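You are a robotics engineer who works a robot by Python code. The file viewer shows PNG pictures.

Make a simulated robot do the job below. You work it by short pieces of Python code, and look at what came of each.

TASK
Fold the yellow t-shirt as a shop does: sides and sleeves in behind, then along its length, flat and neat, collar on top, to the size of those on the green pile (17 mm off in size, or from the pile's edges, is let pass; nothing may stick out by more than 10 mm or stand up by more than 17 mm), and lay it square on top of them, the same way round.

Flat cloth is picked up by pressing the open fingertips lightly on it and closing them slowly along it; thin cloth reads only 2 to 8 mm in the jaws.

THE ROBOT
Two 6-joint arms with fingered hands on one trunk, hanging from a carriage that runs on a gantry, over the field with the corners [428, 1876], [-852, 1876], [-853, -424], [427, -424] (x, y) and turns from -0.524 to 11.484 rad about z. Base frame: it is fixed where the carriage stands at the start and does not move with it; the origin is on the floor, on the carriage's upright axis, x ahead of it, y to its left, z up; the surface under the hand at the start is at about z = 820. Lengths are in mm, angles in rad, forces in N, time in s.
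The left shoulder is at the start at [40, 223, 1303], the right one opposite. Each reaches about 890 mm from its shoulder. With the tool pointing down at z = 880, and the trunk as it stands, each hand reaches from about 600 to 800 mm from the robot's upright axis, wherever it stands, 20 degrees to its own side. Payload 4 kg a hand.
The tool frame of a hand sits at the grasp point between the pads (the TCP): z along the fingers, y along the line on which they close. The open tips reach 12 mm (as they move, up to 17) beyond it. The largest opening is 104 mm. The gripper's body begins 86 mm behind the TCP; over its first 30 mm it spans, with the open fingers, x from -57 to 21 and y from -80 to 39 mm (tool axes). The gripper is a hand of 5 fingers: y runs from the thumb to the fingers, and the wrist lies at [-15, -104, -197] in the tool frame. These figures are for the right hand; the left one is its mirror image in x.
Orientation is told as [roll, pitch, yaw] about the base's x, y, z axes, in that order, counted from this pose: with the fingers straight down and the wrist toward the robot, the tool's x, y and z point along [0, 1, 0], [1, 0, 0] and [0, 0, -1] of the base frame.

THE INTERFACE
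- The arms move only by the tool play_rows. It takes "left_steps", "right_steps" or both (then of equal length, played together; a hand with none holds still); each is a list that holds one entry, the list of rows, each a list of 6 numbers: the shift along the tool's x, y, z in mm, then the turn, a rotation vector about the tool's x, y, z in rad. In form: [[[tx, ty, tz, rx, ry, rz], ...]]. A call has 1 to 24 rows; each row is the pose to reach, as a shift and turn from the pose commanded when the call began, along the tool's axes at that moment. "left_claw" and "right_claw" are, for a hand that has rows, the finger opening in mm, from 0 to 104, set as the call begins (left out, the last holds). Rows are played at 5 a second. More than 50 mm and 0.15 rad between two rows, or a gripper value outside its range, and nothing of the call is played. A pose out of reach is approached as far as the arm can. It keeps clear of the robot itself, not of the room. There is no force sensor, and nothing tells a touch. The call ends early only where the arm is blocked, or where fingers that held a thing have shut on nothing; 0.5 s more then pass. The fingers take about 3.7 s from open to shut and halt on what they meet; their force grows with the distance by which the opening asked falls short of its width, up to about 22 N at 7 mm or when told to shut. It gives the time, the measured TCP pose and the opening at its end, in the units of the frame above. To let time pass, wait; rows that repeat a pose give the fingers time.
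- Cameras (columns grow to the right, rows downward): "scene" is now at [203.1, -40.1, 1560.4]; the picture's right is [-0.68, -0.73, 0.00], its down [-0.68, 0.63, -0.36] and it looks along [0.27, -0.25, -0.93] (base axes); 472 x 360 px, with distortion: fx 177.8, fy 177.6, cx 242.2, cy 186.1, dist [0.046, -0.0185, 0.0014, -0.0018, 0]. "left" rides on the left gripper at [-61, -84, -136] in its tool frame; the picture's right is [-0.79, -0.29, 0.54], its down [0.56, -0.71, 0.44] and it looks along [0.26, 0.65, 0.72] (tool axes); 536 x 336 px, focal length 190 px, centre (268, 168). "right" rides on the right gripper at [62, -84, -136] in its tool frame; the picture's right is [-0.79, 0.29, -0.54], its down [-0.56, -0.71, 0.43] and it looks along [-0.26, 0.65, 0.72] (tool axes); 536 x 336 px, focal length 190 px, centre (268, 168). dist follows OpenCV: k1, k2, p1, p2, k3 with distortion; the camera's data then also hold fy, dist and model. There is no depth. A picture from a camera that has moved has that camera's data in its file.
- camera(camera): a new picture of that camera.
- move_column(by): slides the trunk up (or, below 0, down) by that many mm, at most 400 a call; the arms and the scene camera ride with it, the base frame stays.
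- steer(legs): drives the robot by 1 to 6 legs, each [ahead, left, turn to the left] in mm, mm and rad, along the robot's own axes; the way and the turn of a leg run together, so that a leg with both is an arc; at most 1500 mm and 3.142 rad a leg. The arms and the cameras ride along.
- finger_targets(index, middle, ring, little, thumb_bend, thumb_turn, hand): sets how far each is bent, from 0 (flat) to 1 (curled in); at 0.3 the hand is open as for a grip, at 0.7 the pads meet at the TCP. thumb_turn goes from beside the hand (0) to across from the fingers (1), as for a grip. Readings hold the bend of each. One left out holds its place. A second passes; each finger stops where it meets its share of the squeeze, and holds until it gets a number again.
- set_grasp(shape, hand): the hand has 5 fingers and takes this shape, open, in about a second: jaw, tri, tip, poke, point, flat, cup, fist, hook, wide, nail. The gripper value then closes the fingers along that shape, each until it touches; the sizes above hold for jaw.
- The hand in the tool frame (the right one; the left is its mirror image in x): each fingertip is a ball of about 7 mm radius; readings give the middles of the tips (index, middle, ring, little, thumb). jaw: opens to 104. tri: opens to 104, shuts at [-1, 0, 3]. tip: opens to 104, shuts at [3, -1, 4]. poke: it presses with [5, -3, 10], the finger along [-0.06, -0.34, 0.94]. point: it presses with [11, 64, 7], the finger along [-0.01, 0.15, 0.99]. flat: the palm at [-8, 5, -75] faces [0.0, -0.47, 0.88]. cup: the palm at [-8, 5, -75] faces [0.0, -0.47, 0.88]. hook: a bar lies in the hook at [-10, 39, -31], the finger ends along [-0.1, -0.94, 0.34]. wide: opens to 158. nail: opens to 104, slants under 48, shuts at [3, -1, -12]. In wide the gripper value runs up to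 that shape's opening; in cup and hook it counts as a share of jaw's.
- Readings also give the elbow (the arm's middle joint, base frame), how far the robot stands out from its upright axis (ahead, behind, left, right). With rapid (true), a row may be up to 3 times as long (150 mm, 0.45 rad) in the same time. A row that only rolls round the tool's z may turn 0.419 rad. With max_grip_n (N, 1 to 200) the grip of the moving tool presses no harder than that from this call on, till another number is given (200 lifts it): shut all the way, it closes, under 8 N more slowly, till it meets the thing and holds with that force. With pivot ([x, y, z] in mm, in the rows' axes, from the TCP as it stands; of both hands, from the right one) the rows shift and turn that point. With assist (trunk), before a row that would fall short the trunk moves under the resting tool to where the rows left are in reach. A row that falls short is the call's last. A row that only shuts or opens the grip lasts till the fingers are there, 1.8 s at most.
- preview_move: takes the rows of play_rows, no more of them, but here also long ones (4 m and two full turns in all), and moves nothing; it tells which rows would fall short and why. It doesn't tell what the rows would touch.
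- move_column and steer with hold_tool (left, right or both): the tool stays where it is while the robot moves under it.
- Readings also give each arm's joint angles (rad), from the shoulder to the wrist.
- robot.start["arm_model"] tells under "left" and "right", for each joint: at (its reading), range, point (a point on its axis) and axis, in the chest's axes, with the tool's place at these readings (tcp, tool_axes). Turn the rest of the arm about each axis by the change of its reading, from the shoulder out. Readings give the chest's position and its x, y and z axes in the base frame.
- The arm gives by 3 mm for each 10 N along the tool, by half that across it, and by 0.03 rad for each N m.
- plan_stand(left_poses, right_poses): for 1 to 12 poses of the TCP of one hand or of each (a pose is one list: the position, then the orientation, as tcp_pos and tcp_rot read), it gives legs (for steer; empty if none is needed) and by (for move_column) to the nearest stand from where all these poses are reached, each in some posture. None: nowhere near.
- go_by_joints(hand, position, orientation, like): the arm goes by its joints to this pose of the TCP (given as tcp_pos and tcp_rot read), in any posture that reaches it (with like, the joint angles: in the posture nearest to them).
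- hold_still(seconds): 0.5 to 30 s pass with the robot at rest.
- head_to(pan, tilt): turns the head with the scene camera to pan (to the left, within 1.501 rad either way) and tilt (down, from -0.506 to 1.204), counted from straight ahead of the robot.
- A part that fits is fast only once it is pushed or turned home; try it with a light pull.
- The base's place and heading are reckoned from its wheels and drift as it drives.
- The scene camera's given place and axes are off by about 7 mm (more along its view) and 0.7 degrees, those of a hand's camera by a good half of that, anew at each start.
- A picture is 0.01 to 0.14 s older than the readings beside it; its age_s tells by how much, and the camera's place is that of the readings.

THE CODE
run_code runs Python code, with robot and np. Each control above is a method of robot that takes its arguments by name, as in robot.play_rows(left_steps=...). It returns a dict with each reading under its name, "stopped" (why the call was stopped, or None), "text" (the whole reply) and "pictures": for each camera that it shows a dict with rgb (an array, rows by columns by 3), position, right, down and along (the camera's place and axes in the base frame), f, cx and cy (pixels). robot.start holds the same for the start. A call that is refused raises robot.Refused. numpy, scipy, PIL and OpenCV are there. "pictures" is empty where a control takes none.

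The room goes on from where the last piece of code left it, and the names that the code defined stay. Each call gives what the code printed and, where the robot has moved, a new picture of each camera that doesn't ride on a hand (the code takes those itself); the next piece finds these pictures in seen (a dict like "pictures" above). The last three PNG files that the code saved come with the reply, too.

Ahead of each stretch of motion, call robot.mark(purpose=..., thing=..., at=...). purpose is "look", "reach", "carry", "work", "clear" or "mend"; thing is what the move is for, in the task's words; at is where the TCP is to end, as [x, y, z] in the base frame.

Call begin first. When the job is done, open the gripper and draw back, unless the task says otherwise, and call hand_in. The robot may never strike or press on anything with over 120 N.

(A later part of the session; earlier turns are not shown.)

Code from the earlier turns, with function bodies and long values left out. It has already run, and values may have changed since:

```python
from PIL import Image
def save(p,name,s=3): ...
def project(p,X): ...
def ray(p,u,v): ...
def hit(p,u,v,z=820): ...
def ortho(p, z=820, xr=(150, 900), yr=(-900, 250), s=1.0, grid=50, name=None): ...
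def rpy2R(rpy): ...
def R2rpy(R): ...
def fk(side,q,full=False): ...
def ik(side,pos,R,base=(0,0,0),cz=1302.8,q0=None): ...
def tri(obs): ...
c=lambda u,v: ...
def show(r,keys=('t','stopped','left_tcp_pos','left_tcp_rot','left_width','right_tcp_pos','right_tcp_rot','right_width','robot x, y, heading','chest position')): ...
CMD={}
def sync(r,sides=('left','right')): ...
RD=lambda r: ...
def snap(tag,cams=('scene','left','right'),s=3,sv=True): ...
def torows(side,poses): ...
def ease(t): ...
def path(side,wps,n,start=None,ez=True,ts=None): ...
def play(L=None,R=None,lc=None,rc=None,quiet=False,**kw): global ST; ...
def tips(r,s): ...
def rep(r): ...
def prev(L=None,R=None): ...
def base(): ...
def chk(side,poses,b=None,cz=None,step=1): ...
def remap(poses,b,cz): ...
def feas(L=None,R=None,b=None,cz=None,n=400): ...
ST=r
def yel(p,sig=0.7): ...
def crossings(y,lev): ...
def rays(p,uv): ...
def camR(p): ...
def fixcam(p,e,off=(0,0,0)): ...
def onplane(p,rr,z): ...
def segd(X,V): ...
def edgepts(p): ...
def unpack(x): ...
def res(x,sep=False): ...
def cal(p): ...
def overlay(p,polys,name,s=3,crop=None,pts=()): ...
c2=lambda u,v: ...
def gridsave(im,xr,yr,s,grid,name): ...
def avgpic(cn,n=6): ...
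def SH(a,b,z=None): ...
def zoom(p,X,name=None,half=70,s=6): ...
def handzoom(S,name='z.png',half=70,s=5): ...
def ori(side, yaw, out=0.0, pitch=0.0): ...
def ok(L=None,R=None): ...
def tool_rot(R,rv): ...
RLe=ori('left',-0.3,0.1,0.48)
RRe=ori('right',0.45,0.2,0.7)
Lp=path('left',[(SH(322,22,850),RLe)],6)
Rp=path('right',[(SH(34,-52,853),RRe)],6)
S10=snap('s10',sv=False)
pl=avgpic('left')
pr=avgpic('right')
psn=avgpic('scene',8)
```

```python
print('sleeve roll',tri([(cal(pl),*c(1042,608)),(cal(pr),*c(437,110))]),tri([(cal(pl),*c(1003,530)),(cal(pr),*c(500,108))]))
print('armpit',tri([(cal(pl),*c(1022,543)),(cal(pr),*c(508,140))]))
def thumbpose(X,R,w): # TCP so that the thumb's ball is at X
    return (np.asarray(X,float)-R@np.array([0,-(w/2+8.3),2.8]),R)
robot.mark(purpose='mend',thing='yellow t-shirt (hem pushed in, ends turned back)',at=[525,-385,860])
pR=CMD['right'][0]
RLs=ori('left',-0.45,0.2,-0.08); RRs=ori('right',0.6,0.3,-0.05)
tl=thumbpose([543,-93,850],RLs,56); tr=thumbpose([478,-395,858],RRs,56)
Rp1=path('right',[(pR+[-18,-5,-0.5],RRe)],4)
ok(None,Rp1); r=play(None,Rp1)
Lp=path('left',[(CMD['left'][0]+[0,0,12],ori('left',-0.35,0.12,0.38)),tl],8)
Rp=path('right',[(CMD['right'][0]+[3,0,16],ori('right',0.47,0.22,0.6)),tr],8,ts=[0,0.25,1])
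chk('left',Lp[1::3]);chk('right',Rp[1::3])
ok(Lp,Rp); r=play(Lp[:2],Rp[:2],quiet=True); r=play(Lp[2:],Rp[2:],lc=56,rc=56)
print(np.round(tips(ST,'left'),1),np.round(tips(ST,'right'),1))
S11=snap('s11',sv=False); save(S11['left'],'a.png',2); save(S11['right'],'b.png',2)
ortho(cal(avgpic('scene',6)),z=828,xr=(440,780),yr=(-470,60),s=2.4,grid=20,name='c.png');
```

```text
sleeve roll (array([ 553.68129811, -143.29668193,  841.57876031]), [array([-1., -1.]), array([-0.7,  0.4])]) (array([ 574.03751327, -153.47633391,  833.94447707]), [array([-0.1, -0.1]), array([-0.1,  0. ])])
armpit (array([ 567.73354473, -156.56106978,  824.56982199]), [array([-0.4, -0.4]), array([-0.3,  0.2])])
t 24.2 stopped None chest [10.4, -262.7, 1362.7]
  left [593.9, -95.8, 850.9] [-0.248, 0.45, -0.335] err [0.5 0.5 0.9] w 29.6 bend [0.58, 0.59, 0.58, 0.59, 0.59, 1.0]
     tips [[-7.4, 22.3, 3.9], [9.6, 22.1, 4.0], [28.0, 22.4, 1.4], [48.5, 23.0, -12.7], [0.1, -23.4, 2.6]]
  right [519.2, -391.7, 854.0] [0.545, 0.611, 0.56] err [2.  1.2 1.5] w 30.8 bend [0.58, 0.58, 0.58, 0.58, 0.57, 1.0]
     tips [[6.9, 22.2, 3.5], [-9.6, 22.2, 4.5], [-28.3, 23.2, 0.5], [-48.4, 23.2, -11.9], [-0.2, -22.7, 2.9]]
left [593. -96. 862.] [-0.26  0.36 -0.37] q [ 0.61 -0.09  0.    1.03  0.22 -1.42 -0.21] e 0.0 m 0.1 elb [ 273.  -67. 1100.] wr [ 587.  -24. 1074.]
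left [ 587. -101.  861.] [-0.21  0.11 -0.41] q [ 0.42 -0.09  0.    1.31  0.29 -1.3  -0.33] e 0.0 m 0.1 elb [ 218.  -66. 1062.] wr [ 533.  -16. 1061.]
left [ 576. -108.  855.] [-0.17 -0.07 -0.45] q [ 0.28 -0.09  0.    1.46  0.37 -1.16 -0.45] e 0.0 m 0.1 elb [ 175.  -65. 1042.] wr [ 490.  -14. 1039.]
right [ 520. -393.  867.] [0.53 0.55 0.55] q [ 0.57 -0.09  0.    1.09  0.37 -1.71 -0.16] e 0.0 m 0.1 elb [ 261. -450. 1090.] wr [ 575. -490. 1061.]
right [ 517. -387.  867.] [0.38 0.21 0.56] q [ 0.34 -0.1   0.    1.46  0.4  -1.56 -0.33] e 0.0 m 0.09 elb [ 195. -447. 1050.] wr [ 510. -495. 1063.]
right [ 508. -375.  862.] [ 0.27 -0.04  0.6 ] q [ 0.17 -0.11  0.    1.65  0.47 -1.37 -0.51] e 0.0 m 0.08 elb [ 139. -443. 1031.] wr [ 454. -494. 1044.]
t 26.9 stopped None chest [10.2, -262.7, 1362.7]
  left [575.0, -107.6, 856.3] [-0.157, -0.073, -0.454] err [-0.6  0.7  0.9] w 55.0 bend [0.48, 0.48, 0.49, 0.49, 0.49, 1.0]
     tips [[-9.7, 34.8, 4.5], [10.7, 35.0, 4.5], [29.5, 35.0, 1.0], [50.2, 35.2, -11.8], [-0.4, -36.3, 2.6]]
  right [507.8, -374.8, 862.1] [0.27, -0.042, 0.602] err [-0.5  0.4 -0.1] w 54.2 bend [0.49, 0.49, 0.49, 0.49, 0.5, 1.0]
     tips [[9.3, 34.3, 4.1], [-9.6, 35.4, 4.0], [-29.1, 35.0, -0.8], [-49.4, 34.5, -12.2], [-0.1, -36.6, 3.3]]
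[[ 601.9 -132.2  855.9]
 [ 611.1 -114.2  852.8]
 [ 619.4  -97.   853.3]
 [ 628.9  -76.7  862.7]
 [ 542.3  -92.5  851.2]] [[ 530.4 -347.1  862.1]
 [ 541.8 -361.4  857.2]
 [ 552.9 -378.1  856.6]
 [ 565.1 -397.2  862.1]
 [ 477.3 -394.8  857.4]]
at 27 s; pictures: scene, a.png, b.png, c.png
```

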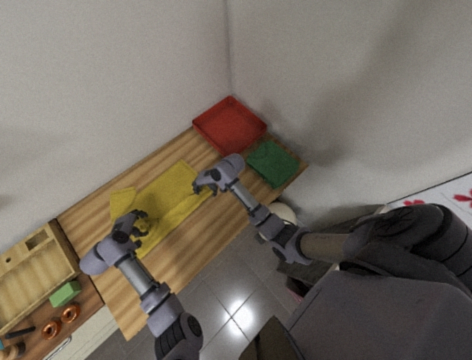

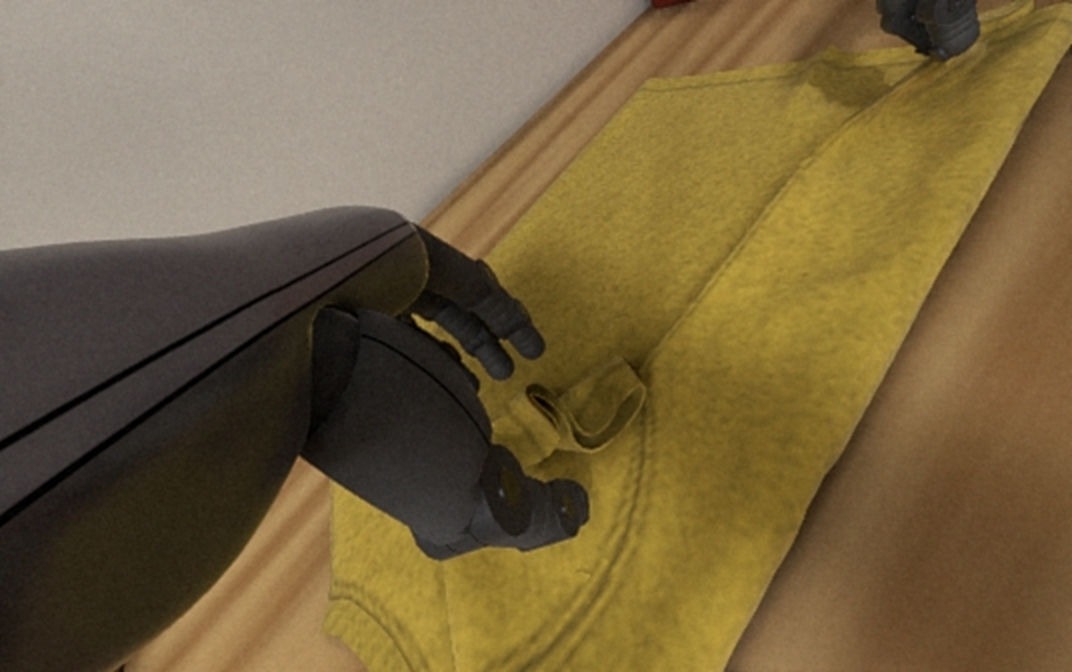

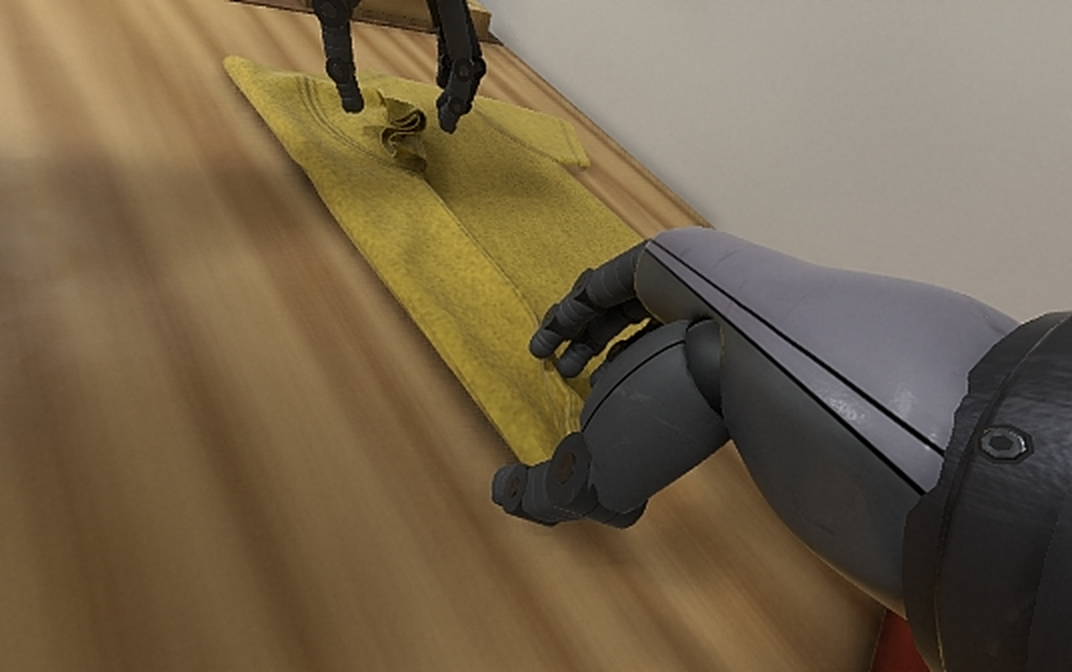

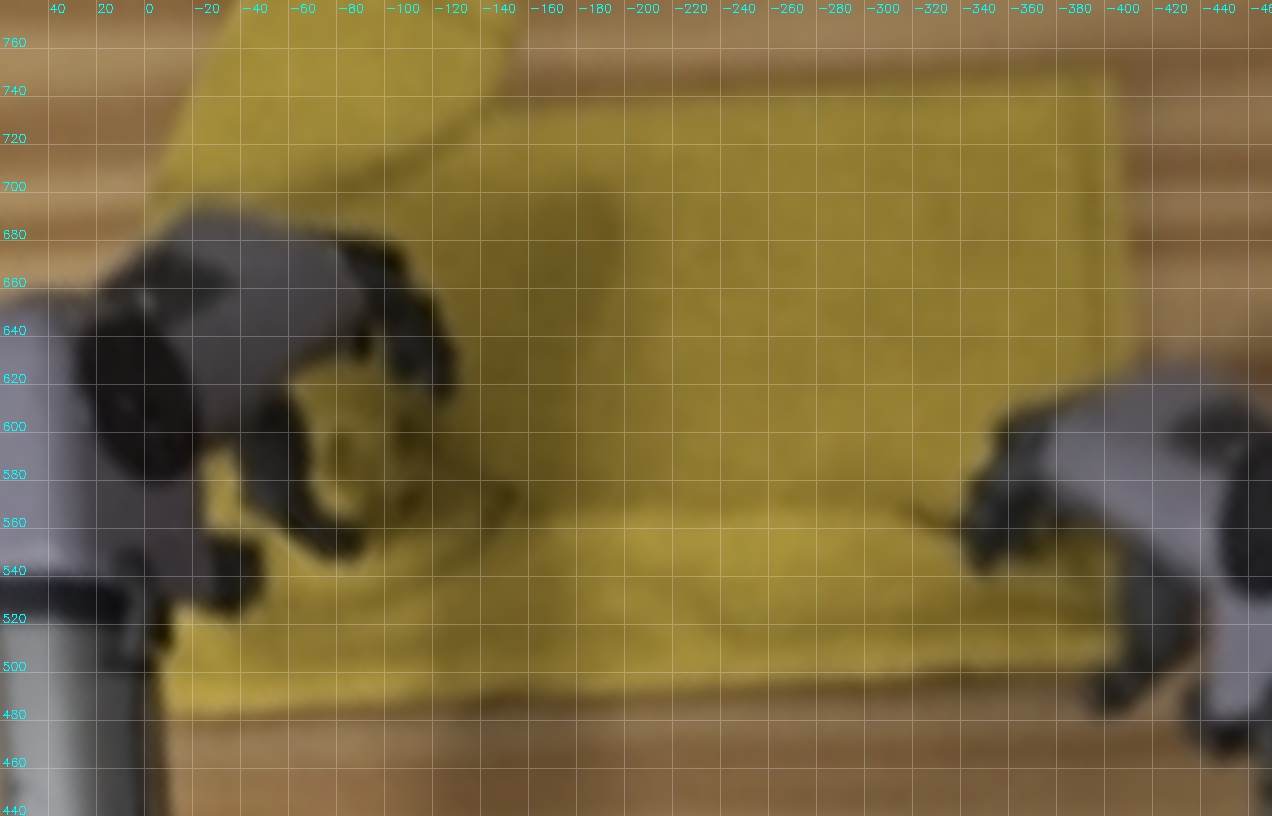

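```python
robot.mark(purpose='mend',thing='yellow t-shirt (smooth the sleeve end and hem corner)',at=[670,-135,845])
RLs=ori('left',-0.45,0.2,-0.2); RRs=ori('right',0.6,0.3,-0.22)
Lp=path('left',[thumbpose([547,-98,838],RLs,56),thumbpose([570,-105,836],RLs,56),thumbpose([635,-122,834],RLs,56)],14,ez=False,ts=[0,0.2,0.4,1])
Rp=path('right',[thumbpose([492,-394,843],RRs,56),thumbpose([520,-392,838],RRs,56),thumbpose([585,-388,834],RRs,56)],14,ez=False,ts=[0,0.2,0.4,1])
chk('left',Lp[1::4]);chk('right',Rp[1::4])
ok(Lp,Rp); r=play(Lp,Rp)
print(np.round(tips(ST,'left'),1),np.round(tips(ST,'right'),1))
S12=snap('s12',sv=False); save(S12['left'],'a.png',2); save(S12['right'],'b.png',2)
ortho(cal(avgpic('scene',6)),z=828,xr=(440,780),yr=(-470,60),s=2.4,grid=20,name='c.png');
```

```text
left [ 577. -112.  849.] [-0.13 -0.15 -0.46] q [ 0.24 -0.1   0.    1.48  0.38 -1.06 -0.51] e 0.0 m 0.09 elb [ 162.  -68. 1037.] wr [ 476.  -18. 1025.]
left [ 605. -121.  845.] [-0.11 -0.18 -0.46] q [ 0.31 -0.11  0.    1.36  0.39 -0.98 -0.54] e 0.0 m 0.08 elb [ 184.  -72. 1046.] wr [ 498.  -27. 1018.]
left [ 636. -130.  844.] [-0.11 -0.18 -0.46] q [ 0.42 -0.12  0.    1.2   0.39 -0.92 -0.55] e 0.0 m 0.07 elb [ 216.  -75. 1062.] wr [ 529.  -36. 1016.]
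left [ 667. -137.  843.] [-0.11 -0.18 -0.46] q [ 0.53 -0.12  0.    1.01  0.4  -0.85 -0.57] e 0.0 m 0.07 elb [ 250.  -76. 1083.] wr [ 560.  -43. 1016.]
right [ 516. -375.  854.] [ 0.2  -0.14  0.61] q [ 0.13 -0.11  0.    1.65  0.49 -1.24 -0.6 ] e 0.0 m 0.08 elb [ 125. -443. 1028.] wr [ 440. -493. 1028.]
right [ 553. -372.  847.] [ 0.17 -0.18  0.61] q [ 0.21 -0.1   0.    1.51  0.52 -1.14 -0.65] e 0.0 m 0.09 elb [ 153. -445. 1035.] wr [ 468. -491. 1017.]
right [ 586. -370.  844.] [ 0.17 -0.18  0.61] q [ 0.32 -0.1   0.    1.36  0.54 -1.1  -0.67] e 0.0 m 0.09 elb [ 187. -448. 1047.] wr [ 502. -489. 1014.]
right [ 614. -368.  843.] [ 0.17 -0.18  0.61] q [ 0.41 -0.09  0.    1.22  0.55 -1.05 -0.69] e 0.0 m 0.1 elb [ 216. -450. 1061.] wr [ 530. -487. 1013.]
t 30.1 stopped None chest [10.1, -262.7, 1362.7]
  left [666.0, -136.6, 843.9] [-0.11, -0.18, -0.459] err [-0.7  0.7  0.7] w 55.0 bend [0.48, 0.48, 0.49, 0.49, 0.49, 1.0]
     tips [[-9.7, 34.8, 4.5], [10.7, 35.0, 4.5], [29.5, 35.0, 1.0], [50.2, 35.2, -11.8], [-0.4, -36.3, 2.6]]
  right [614.0, -367.5, 843.9] [0.176, -0.18, 0.614] err [-0.1  0.7  0.6] w 56.6 bend [0.49, 0.49, 0.49, 0.49, 0.47, 1.0]
     tips [[9.3, 34.3, 4.1], [-9.6, 35.4, 4.0], [-29.1, 35.0, -0.8], [-49.4, 34.5, -12.2], [-0.1, -36.6, 3.3]]
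[[ 692.8 -161.1  846.8]
 [ 702.3 -143.2  844.6]
 [ 710.5 -126.   846. ]
 [ 718.7 -105.6  856.3]
 [ 634.1 -121.6  834.9]] [[ 636.2 -339.7  847.7]
 [ 648.3 -354.   844.7]
 [ 659.4 -370.7  845.9]
 [ 670.5 -389.8  853.4]
 [ 584.8 -387.5  834.1]]
at 30 s; pictures: scene, a.png, b.png, c.png
```

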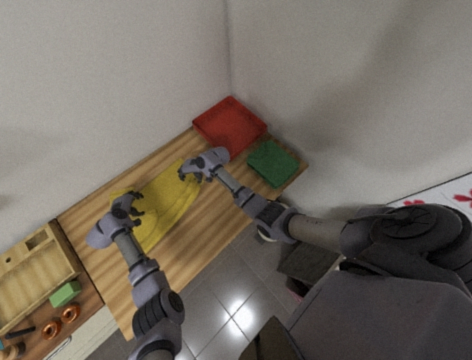

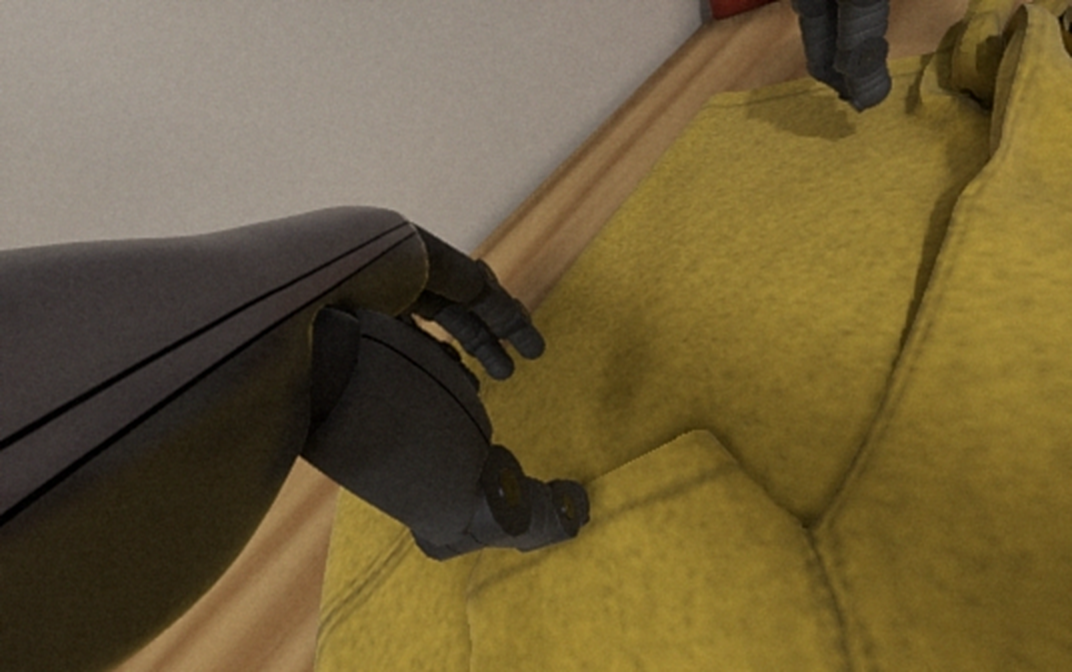

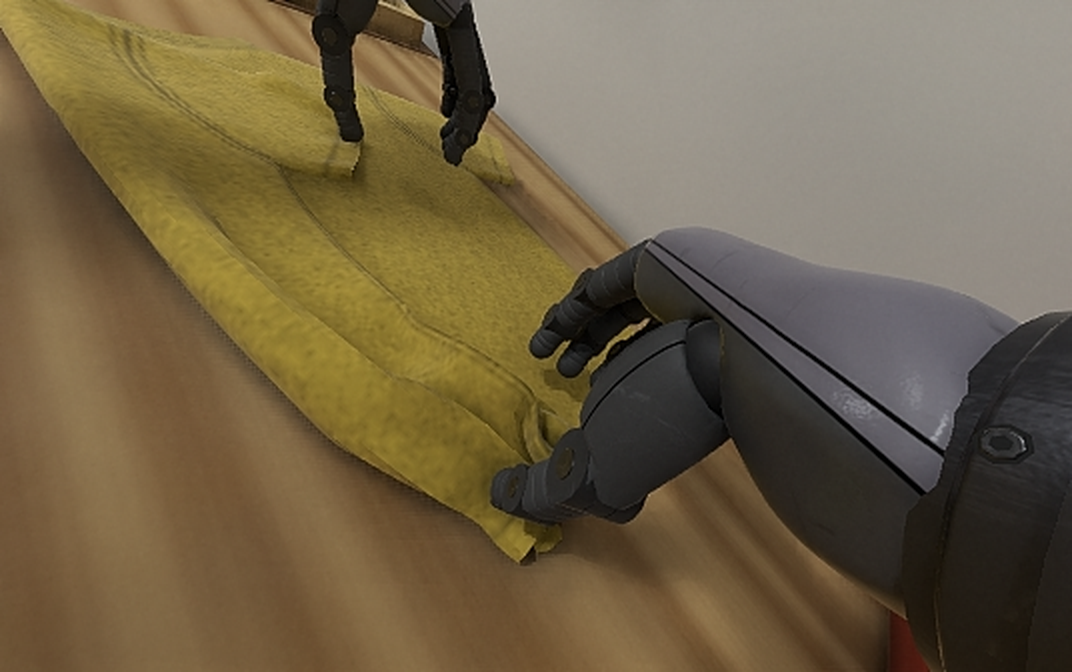

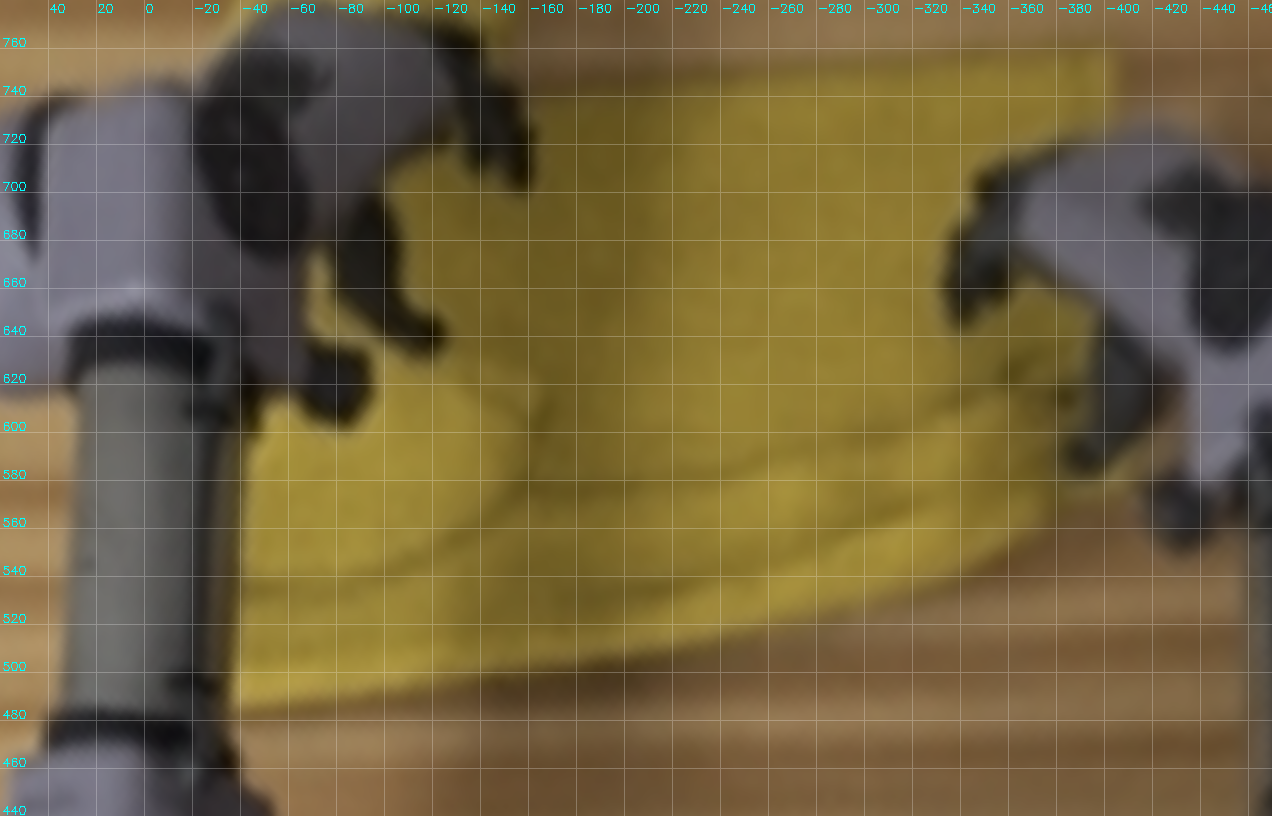

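```python
robot.mark(purpose='mend',thing='yellow t-shirt (draw the pushed-in hem end back)',at=[540,-372,840])
Lp=path('left',[(CMD['left'][0]+[0,5,30],RLs)],7)
Rp=path('right',[thumbpose([584,-388,830],RRs,56),thumbpose([545,-391,829.5],RRs,56)],7,ez=False,ts=[0,2/7,1])
ok(Lp,Rp); r=play(Lp,Rp)
print(np.round(tips(ST,'right'),1))
S13=snap('s13',sv=False); save(S13['left'],'a.png',2); save(S13['right'],'b.png',2)
ortho(cal(avgpic('scene',6)),z=828,xr=(440,780),yr=(-470,60),s=2.4,grid=20,name='c.png');
```

```text
t 32.0 stopped None chest [10.3, -262.7, 1362.7]
  left [667.1, -131.3, 873.8] [-0.11, -0.181, -0.459] err [0.4 1.  0.6] w 55.0 bend [0.48, 0.48, 0.49, 0.49, 0.49, 1.0]
     tips [[-9.7, 34.8, 4.5], [10.7, 35.0, 4.5], [29.5, 35.0, 1.0], [50.2, 35.2, -11.8], [-0.4, -36.3, 2.6]]
  right [573.8, -370.3, 839.8] [0.174, -0.18, 0.614] err [-0.3  0.9  1. ] w 56.9 bend [0.49, 0.49, 0.49, 0.49, 0.46, 1.0]
     tips [[9.3, 34.3, 4.1], [-9.6, 35.4, 4.0], [-29.1, 35.0, -0.8], [-49.4, 34.5, -12.2], [0.4, -36.6, 3.8]]
[[ 596.1 -342.5  843.6]
 [ 608.1 -356.8  840.6]
 [ 619.2 -373.6  841.9]
 [ 630.3 -392.6  849.4]
 [ 544.3 -389.8  829.6]]
at 32 s; pictures: scene, a.png, b.png, c.png
```

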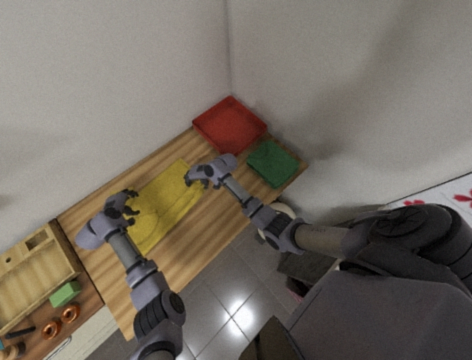

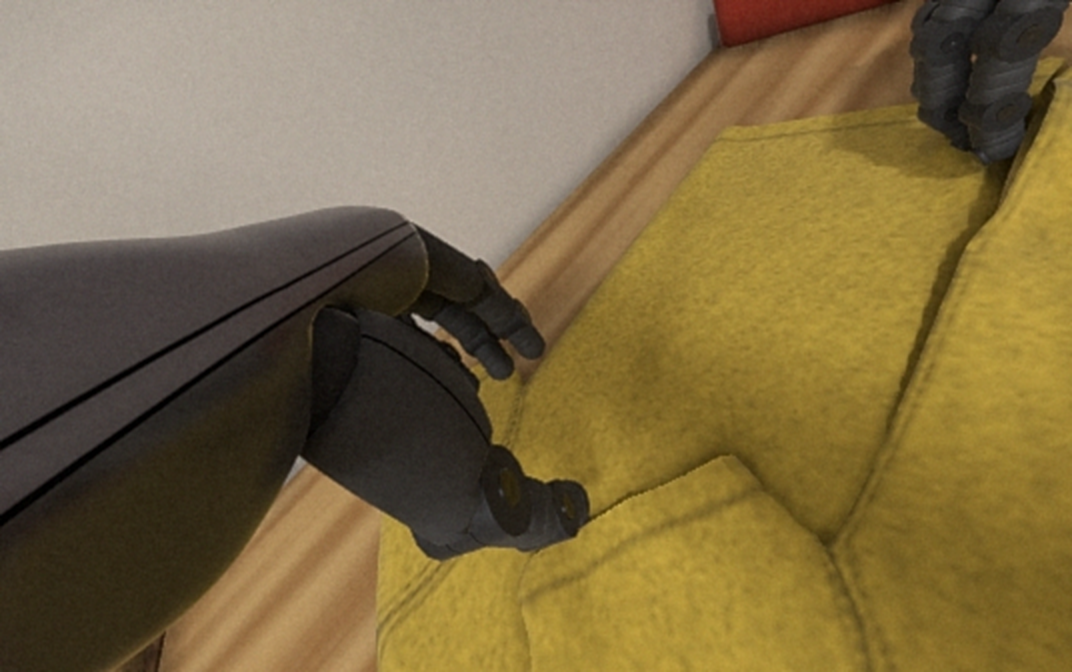

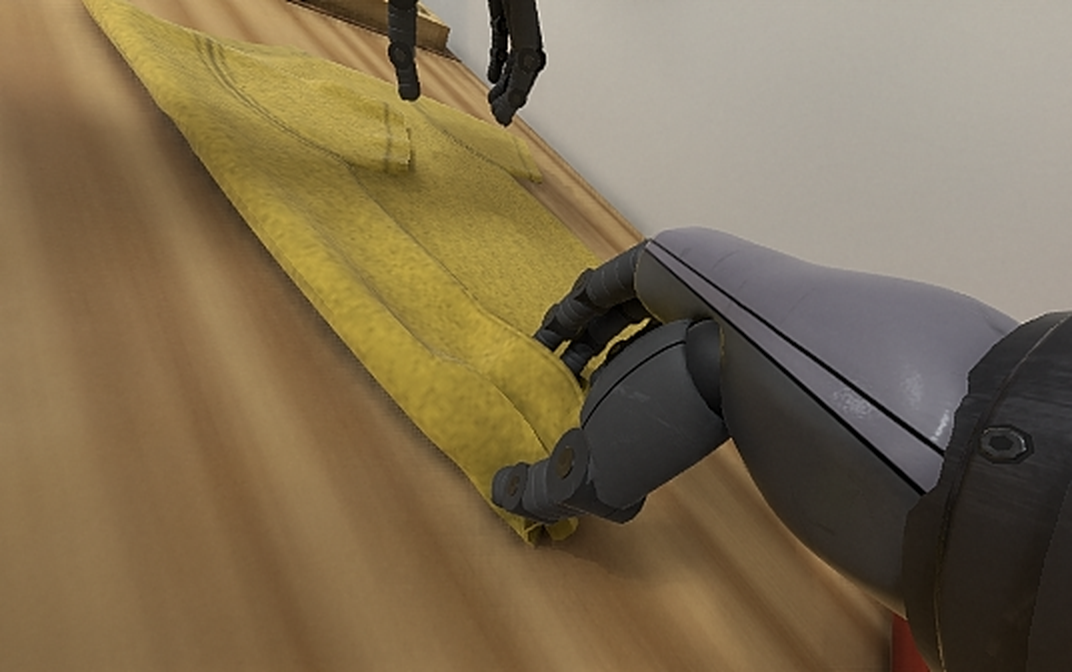

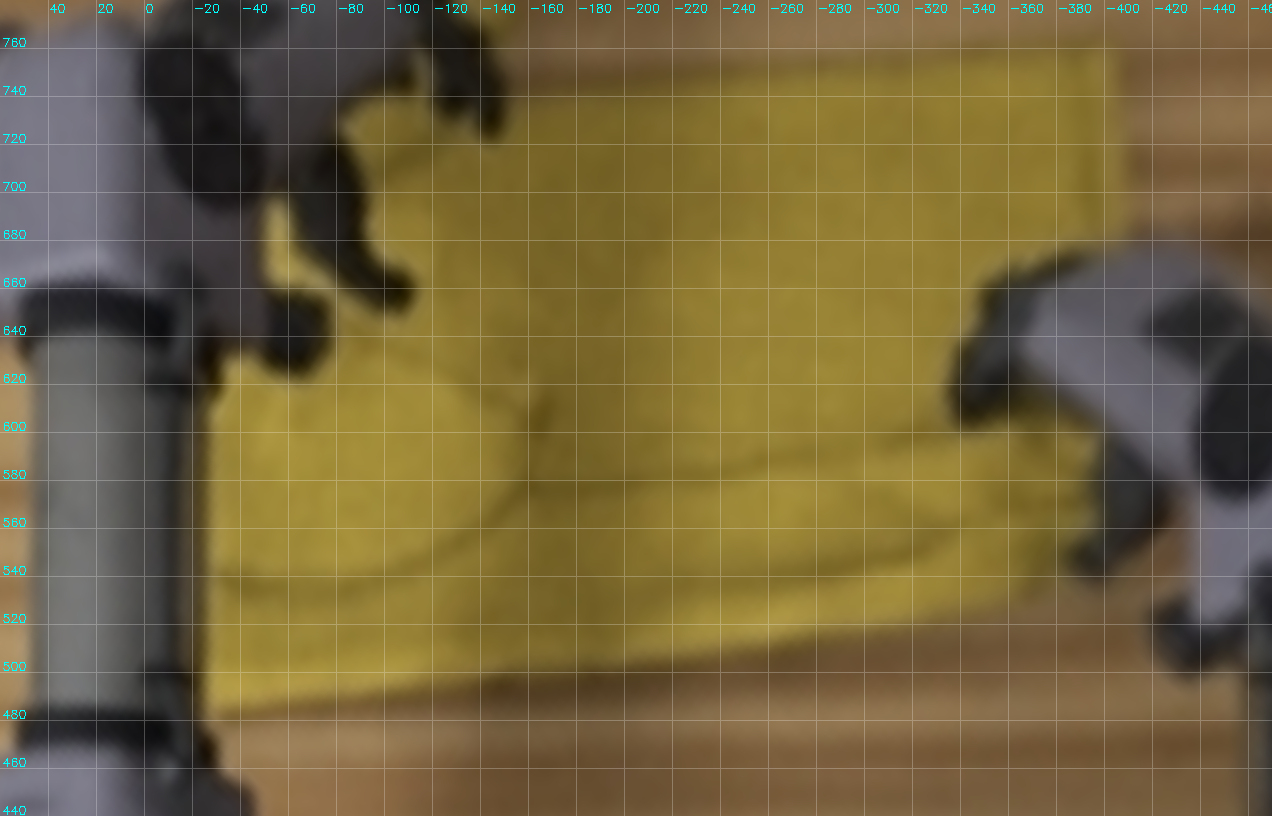

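```python
RRs2=ori('right',0.6,0.33,-0.42)
Rp=path('right',[thumbpose([535,-392,829.5],RRs2,56),thumbpose([503,-395,829.5],RRs2,56)],7,ez=False,ts=[0,3/7,1])
chk('right',Rp[::3])
ok(None,Rp); r=play(None,Rp)
print(np.round(tips(ST,'right'),1))
S14=snap('s14',sv=False); save(S14['left'],'a.png',2); save(S14['right'],'b.png',2)
ortho(cal(avgpic('scene',6)),z=828,xr=(440,780),yr=(-470,60),s=2.4,grid=20,name='c.png');
```

```text
right [ 571. -371.  841.] [ 0.14 -0.24  0.62] q [ 0.24 -0.09  0.    1.45  0.57 -1.06 -0.72] e 0.0 m 0.1 elb [ 162. -449. 1037.] wr [ 477. -492. 1005.]
right [ 556. -373.  844.] [ 0.08 -0.34  0.64] q [ 0.14 -0.08  0.    1.55  0.65 -0.98 -0.82] e 0.0 m 0.11 elb [ 128. -453. 1027.] wr [ 443. -496.  993.]
right [ 530. -375.  844.] [ 0.08 -0.34  0.64] q [ 0.06 -0.08  0.    1.65  0.64 -0.99 -0.81] e 0.0 m 0.11 elb [ 102. -453. 1022.] wr [ 417. -499.  993.]
t 34.0 stopped None chest [10.3, -262.6, 1362.7]
  left [667.1, -131.3, 873.8] [-0.11, -0.181, -0.459] err [0.4 1.  0.6] w 55.0 bend [0.48, 0.48, 0.49, 0.49, 0.49, 1.0]
     tips [[-9.7, 34.8, 4.5], [10.7, 35.0, 4.5], [29.5, 35.0, 1.0], [50.2, 35.2, -11.8], [-0.4, -36.3, 2.6]]
  right [529.6, -374.5, 845.0] [0.084, -0.344, 0.646] err [-0.1  0.8  0.7] w 56.6 bend [0.49, 0.49, 0.49, 0.49, 0.48, 1.0]
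     tips [[9.3, 34.3, 4.1], [-9.6, 35.4, 4.0], [-29.1, 35.0, -0.8], [-49.4, 34.5, -12.2], [0.1, -37.3, 3.5]]
[[ 550.5 -346.7  853.5]
 [ 563.1 -360.8  852.4]
 [ 573.8 -377.5  855.3]
 [ 583.6 -396.7  864.2]
 [ 502.3 -394.6  829.1]]
at 34 s; pictures: scene, a.png, b.png, c.png
```

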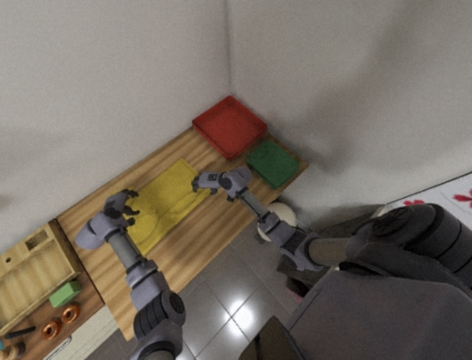

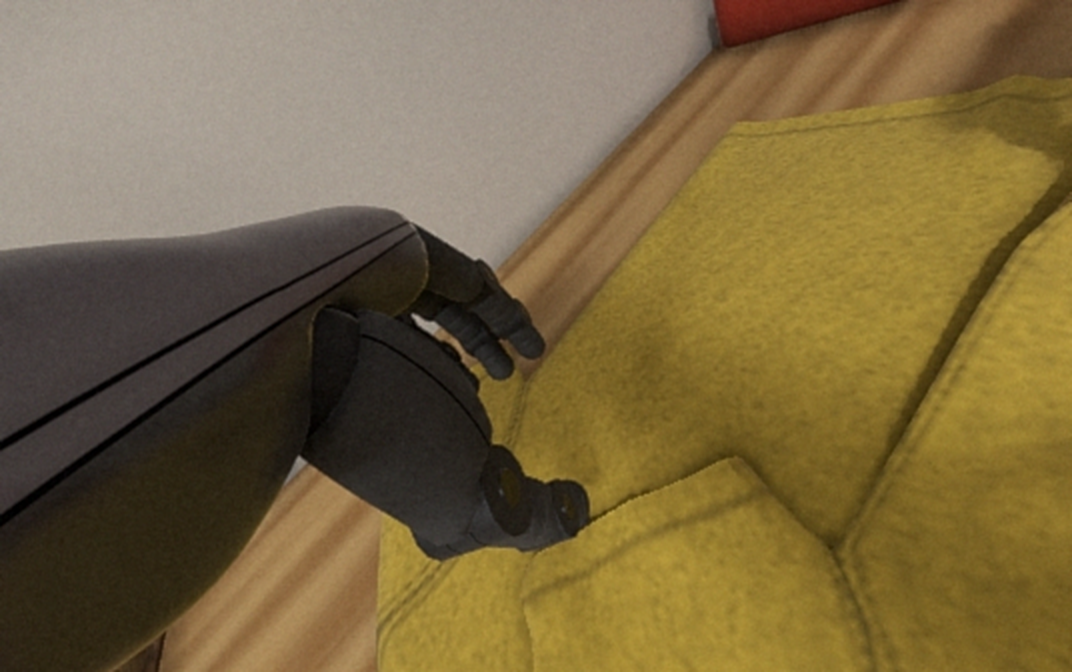

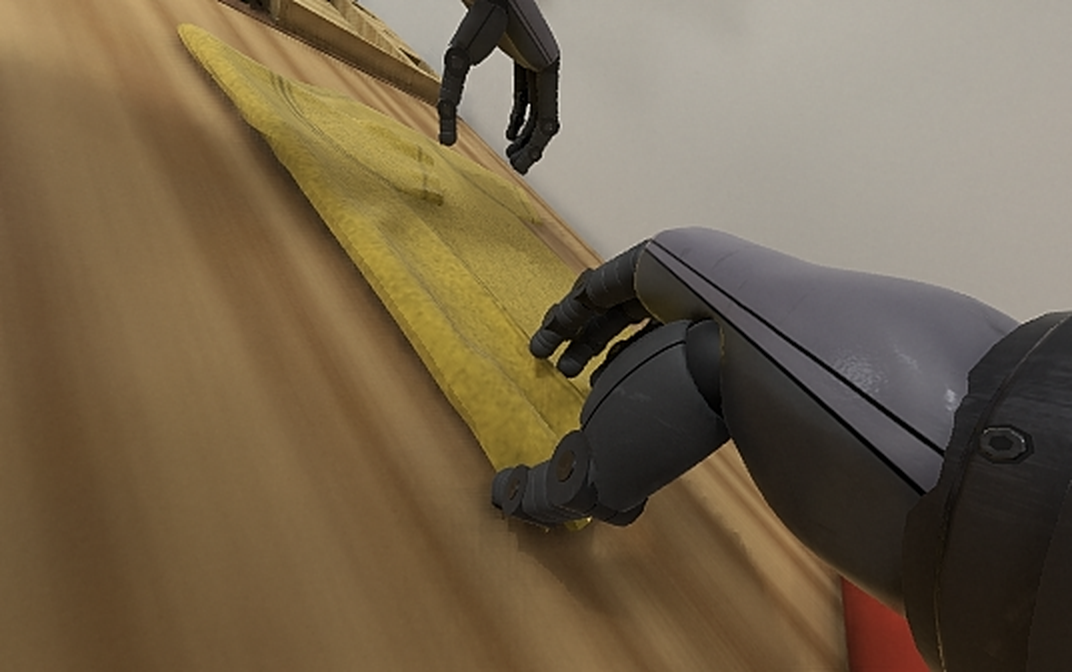

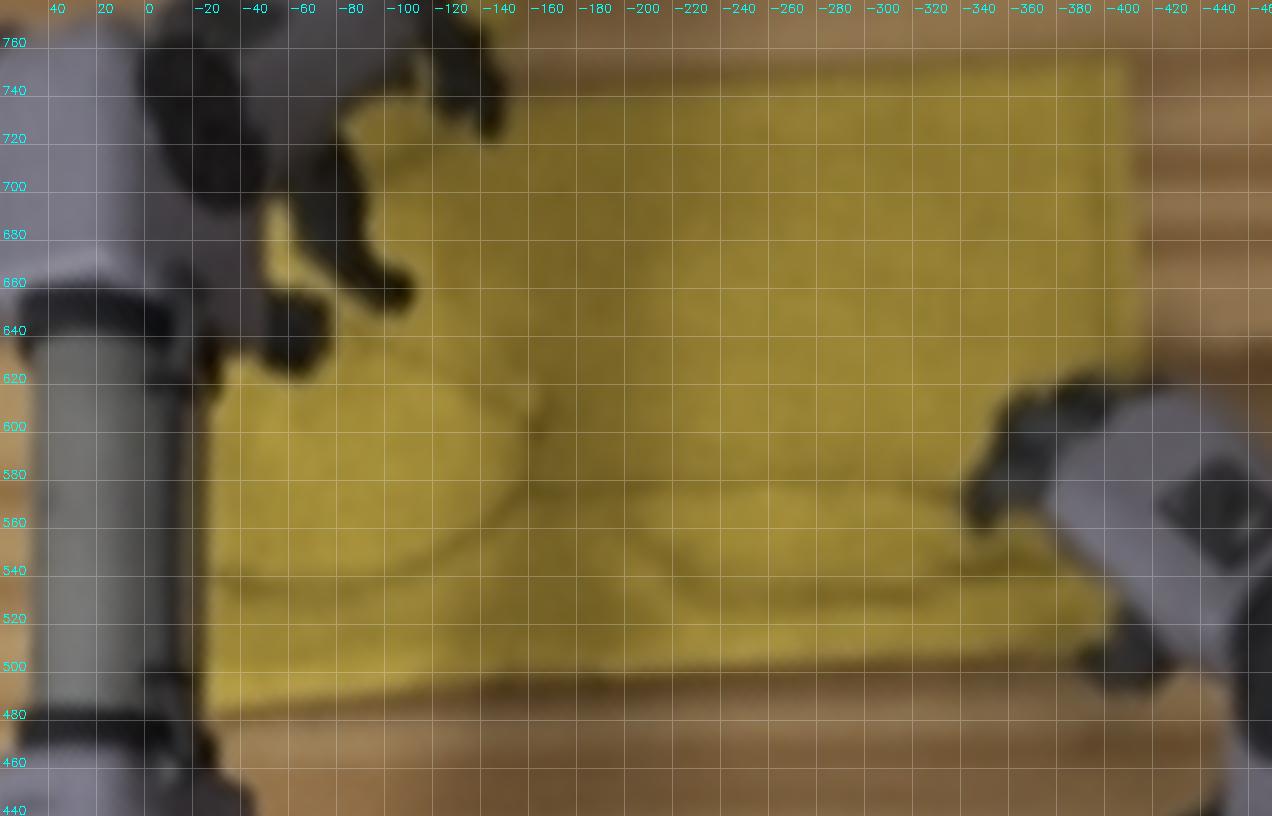

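```python
robot.mark(purpose='reach',thing='yellow t-shirt (far sleeve and hem corner)',at=[735,-395,890])
Rp=path('right',[(CMD['right'][0]+[-4,-8,30],RRs2),([560,-440,915],ori('right',0.35,0.2,-0.1)),([610,-440,915],ori('right',0.1,0.12,0))],9)
ok(None,Rp); r=play(None,Rp,rc=36)
S15=snap('s15',sv=False); save(S15['right'],'b.png',3)
psn=avgpic('scene',8)
ortho(cal(psn),z=826,xr=(440,860),yr=(-470,60),s=2.4,grid=20,name='c.png');
```

```text
t 36.5 stopped None chest [10.2, -262.7, 1362.7]
  left [666.8, -131.6, 873.6] [-0.11, -0.181, -0.459] err [0.1 0.7 0.4] w 55.0 bend [0.48, 0.48, 0.49, 0.49, 0.49, 1.0]
     tips [[-9.7, 34.8, 4.5], [10.7, 35.0, 4.5], [29.5, 35.0, 1.0], [50.2, 35.2, -11.8], [-0.4, -36.3, 2.6]]
  right [609.9, -439.8, 915.0] [0.122, 0.0, 0.099] err [-0.1  0.2  0. ] w 36.7 bend [0.56, 0.56, 0.56, 0.56, 0.56, 1.0]
     tips [[7.6, 25.1, 5.1], [-10.0, 26.0, 4.0], [-27.4, 25.2, 0.2], [-49.4, 26.2, -11.8], [0.9, -25.6, 2.7]]
at 36 s; pictures: scene, b.png, c.png
```

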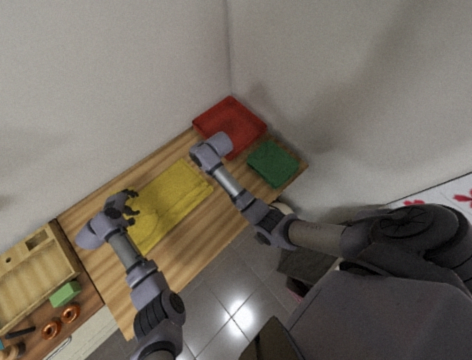

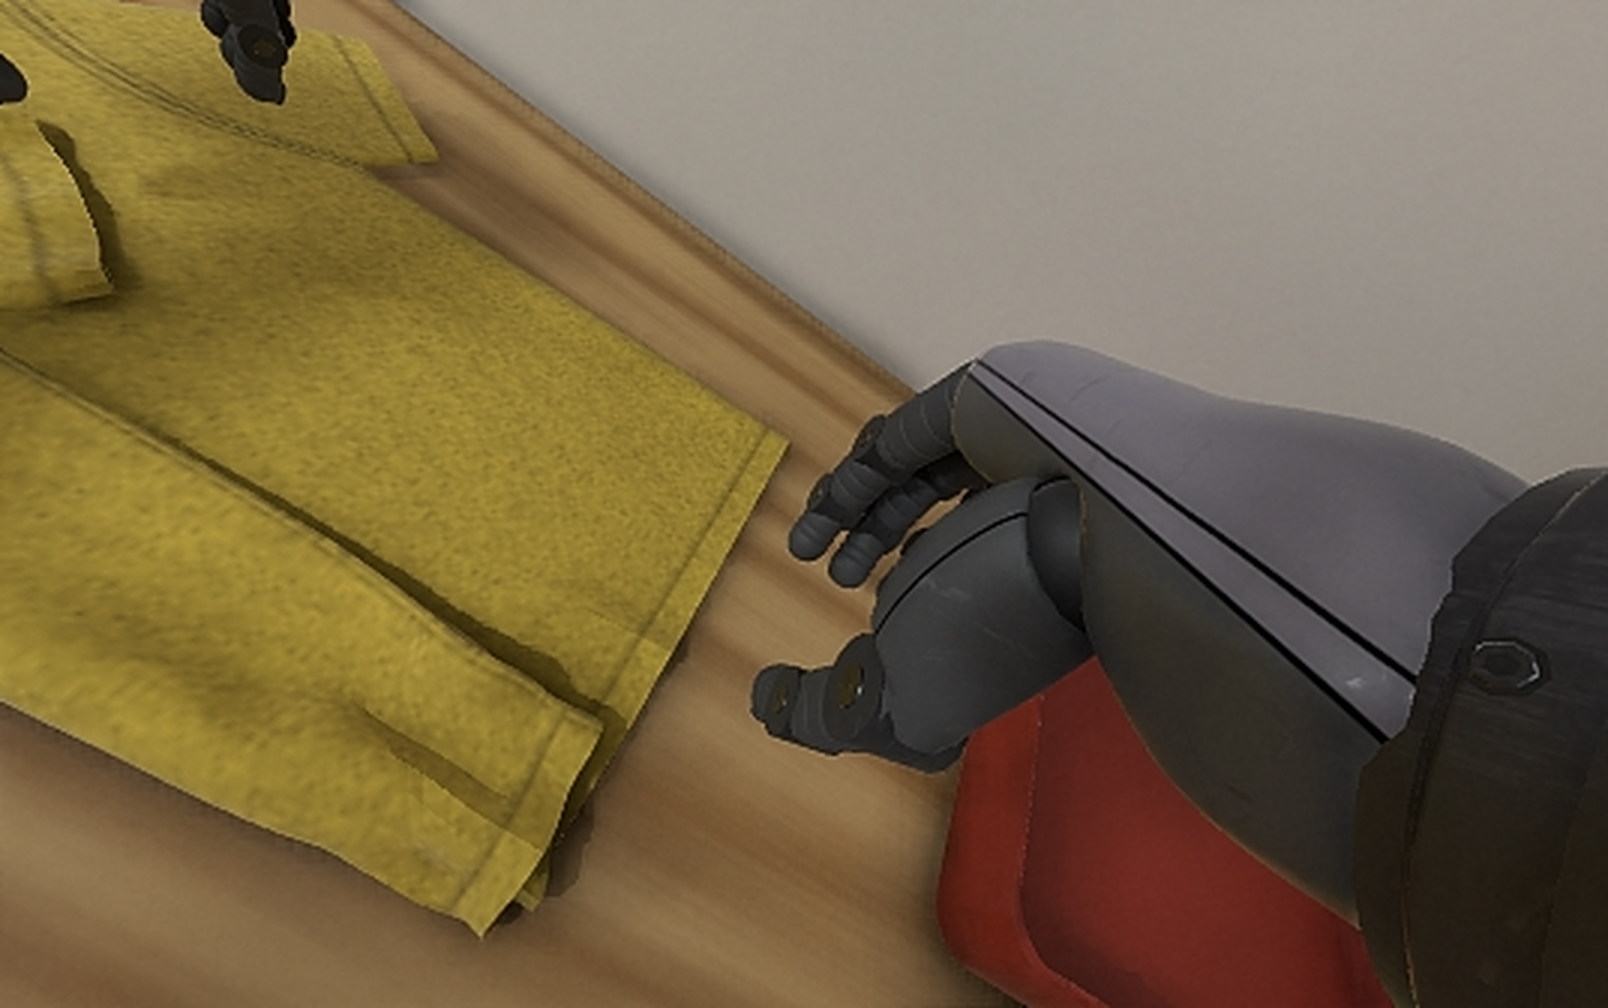

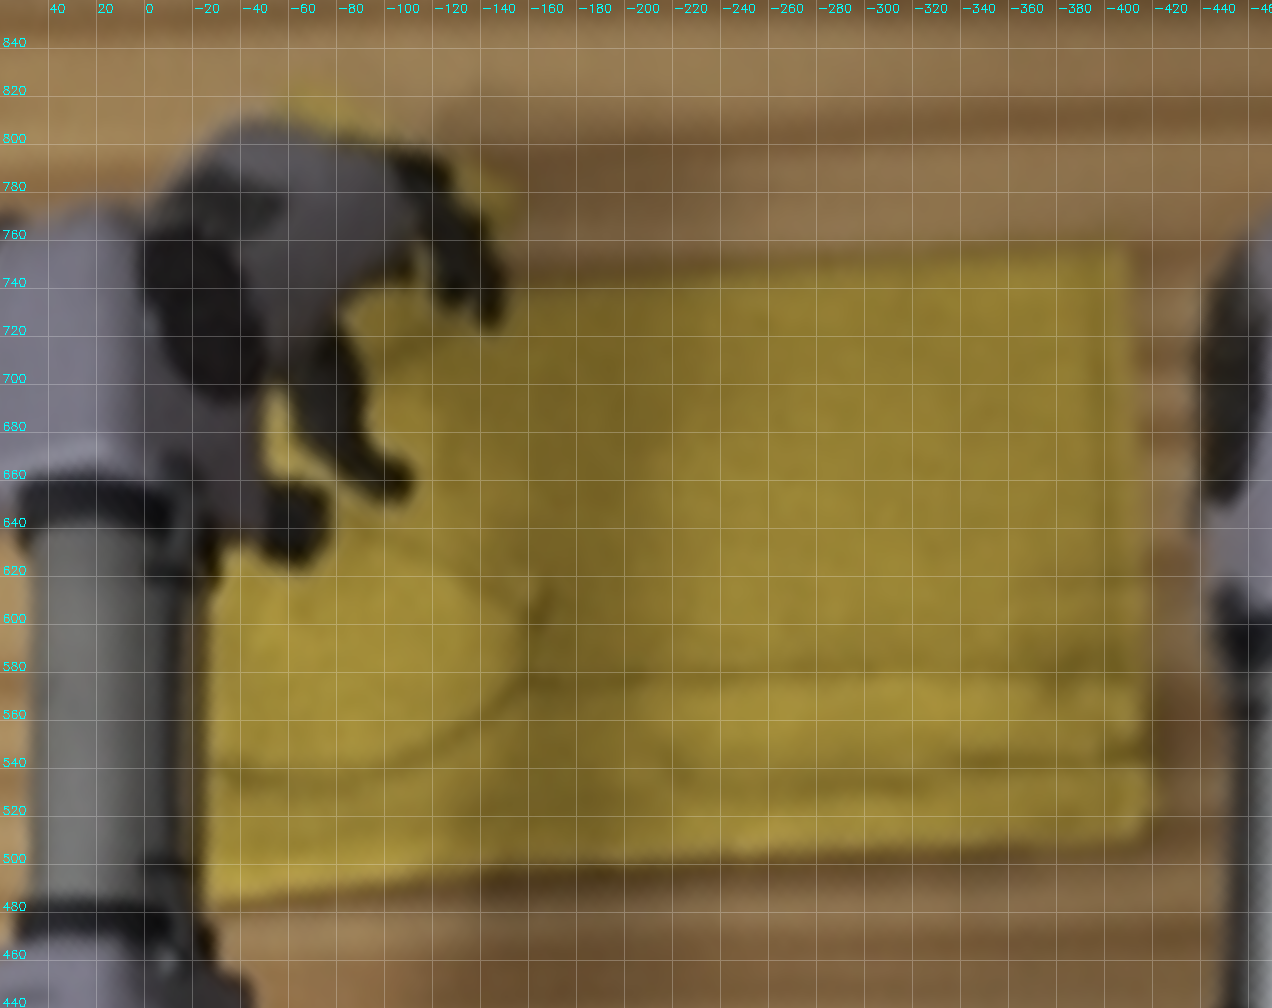

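```python
pr=avgpic('right'); pl=avgpic('left')
im=Image.fromarray(pr['rgb']).crop((110,200,240,330)).resize((1040,1040),Image.LANCZOS); im.save('a.png')
ortho(cal(pr),z=826,xr=(460,800),yr=(-470,-130),s=3,grid=20,name='b.png');
q=cal(pr)
# rays of hem cross-section points met with the vertical plane of the hem
def hitplane(p,u,v,P0,n):
    d=ray(p,u,v); o=np.asarray(p['position']); n=np.asarray(n,float); return o+d*((np.asarray(P0)-o)@n)/(d@n)
for uv in [(483,938),(545,850),(603,721),(533,911),(790,442),(688,635),(627,735)]:
    print(uv,np.round(hit(q,*c(*uv),822),1),np.round(hit(q,*c(*uv),830),1),np.round(hit(q,*c(*uv),840),1))
```

```text
(483, 938) [ 509.  -417.3  822. ] [ 509.3 -416.8  830. ] [ 509.7 -416.2  840. ]
(545, 850) [ 535.  -418.8  822. ] [ 534.4 -418.3  830. ] [ 533.6 -417.6  840. ]
(603, 721) [ 577.8 -411.1  822. ] [ 575.7 -410.8  830. ] [ 573.2 -410.4  840. ]
(533, 911) [ 520.1 -426.   822. ] [ 520.  -425.2  830. ] [ 519.9 -424.2  840. ]
(790, 442) [ 760.1 -411.4  822. ] [ 751.8 -411.1  830. ] [ 741.6 -410.7  840. ]
(688, 635) [ 625.1 -421.   822. ] [ 621.5 -420.4  830. ] [ 616.9 -419.6  840. ]
(627, 735) [ 578.1 -421.6  822. ] [ 576. -421.  830.] [ 573.4 -420.2  840. ]
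at 36 s; pictures: a.png, b.png
```

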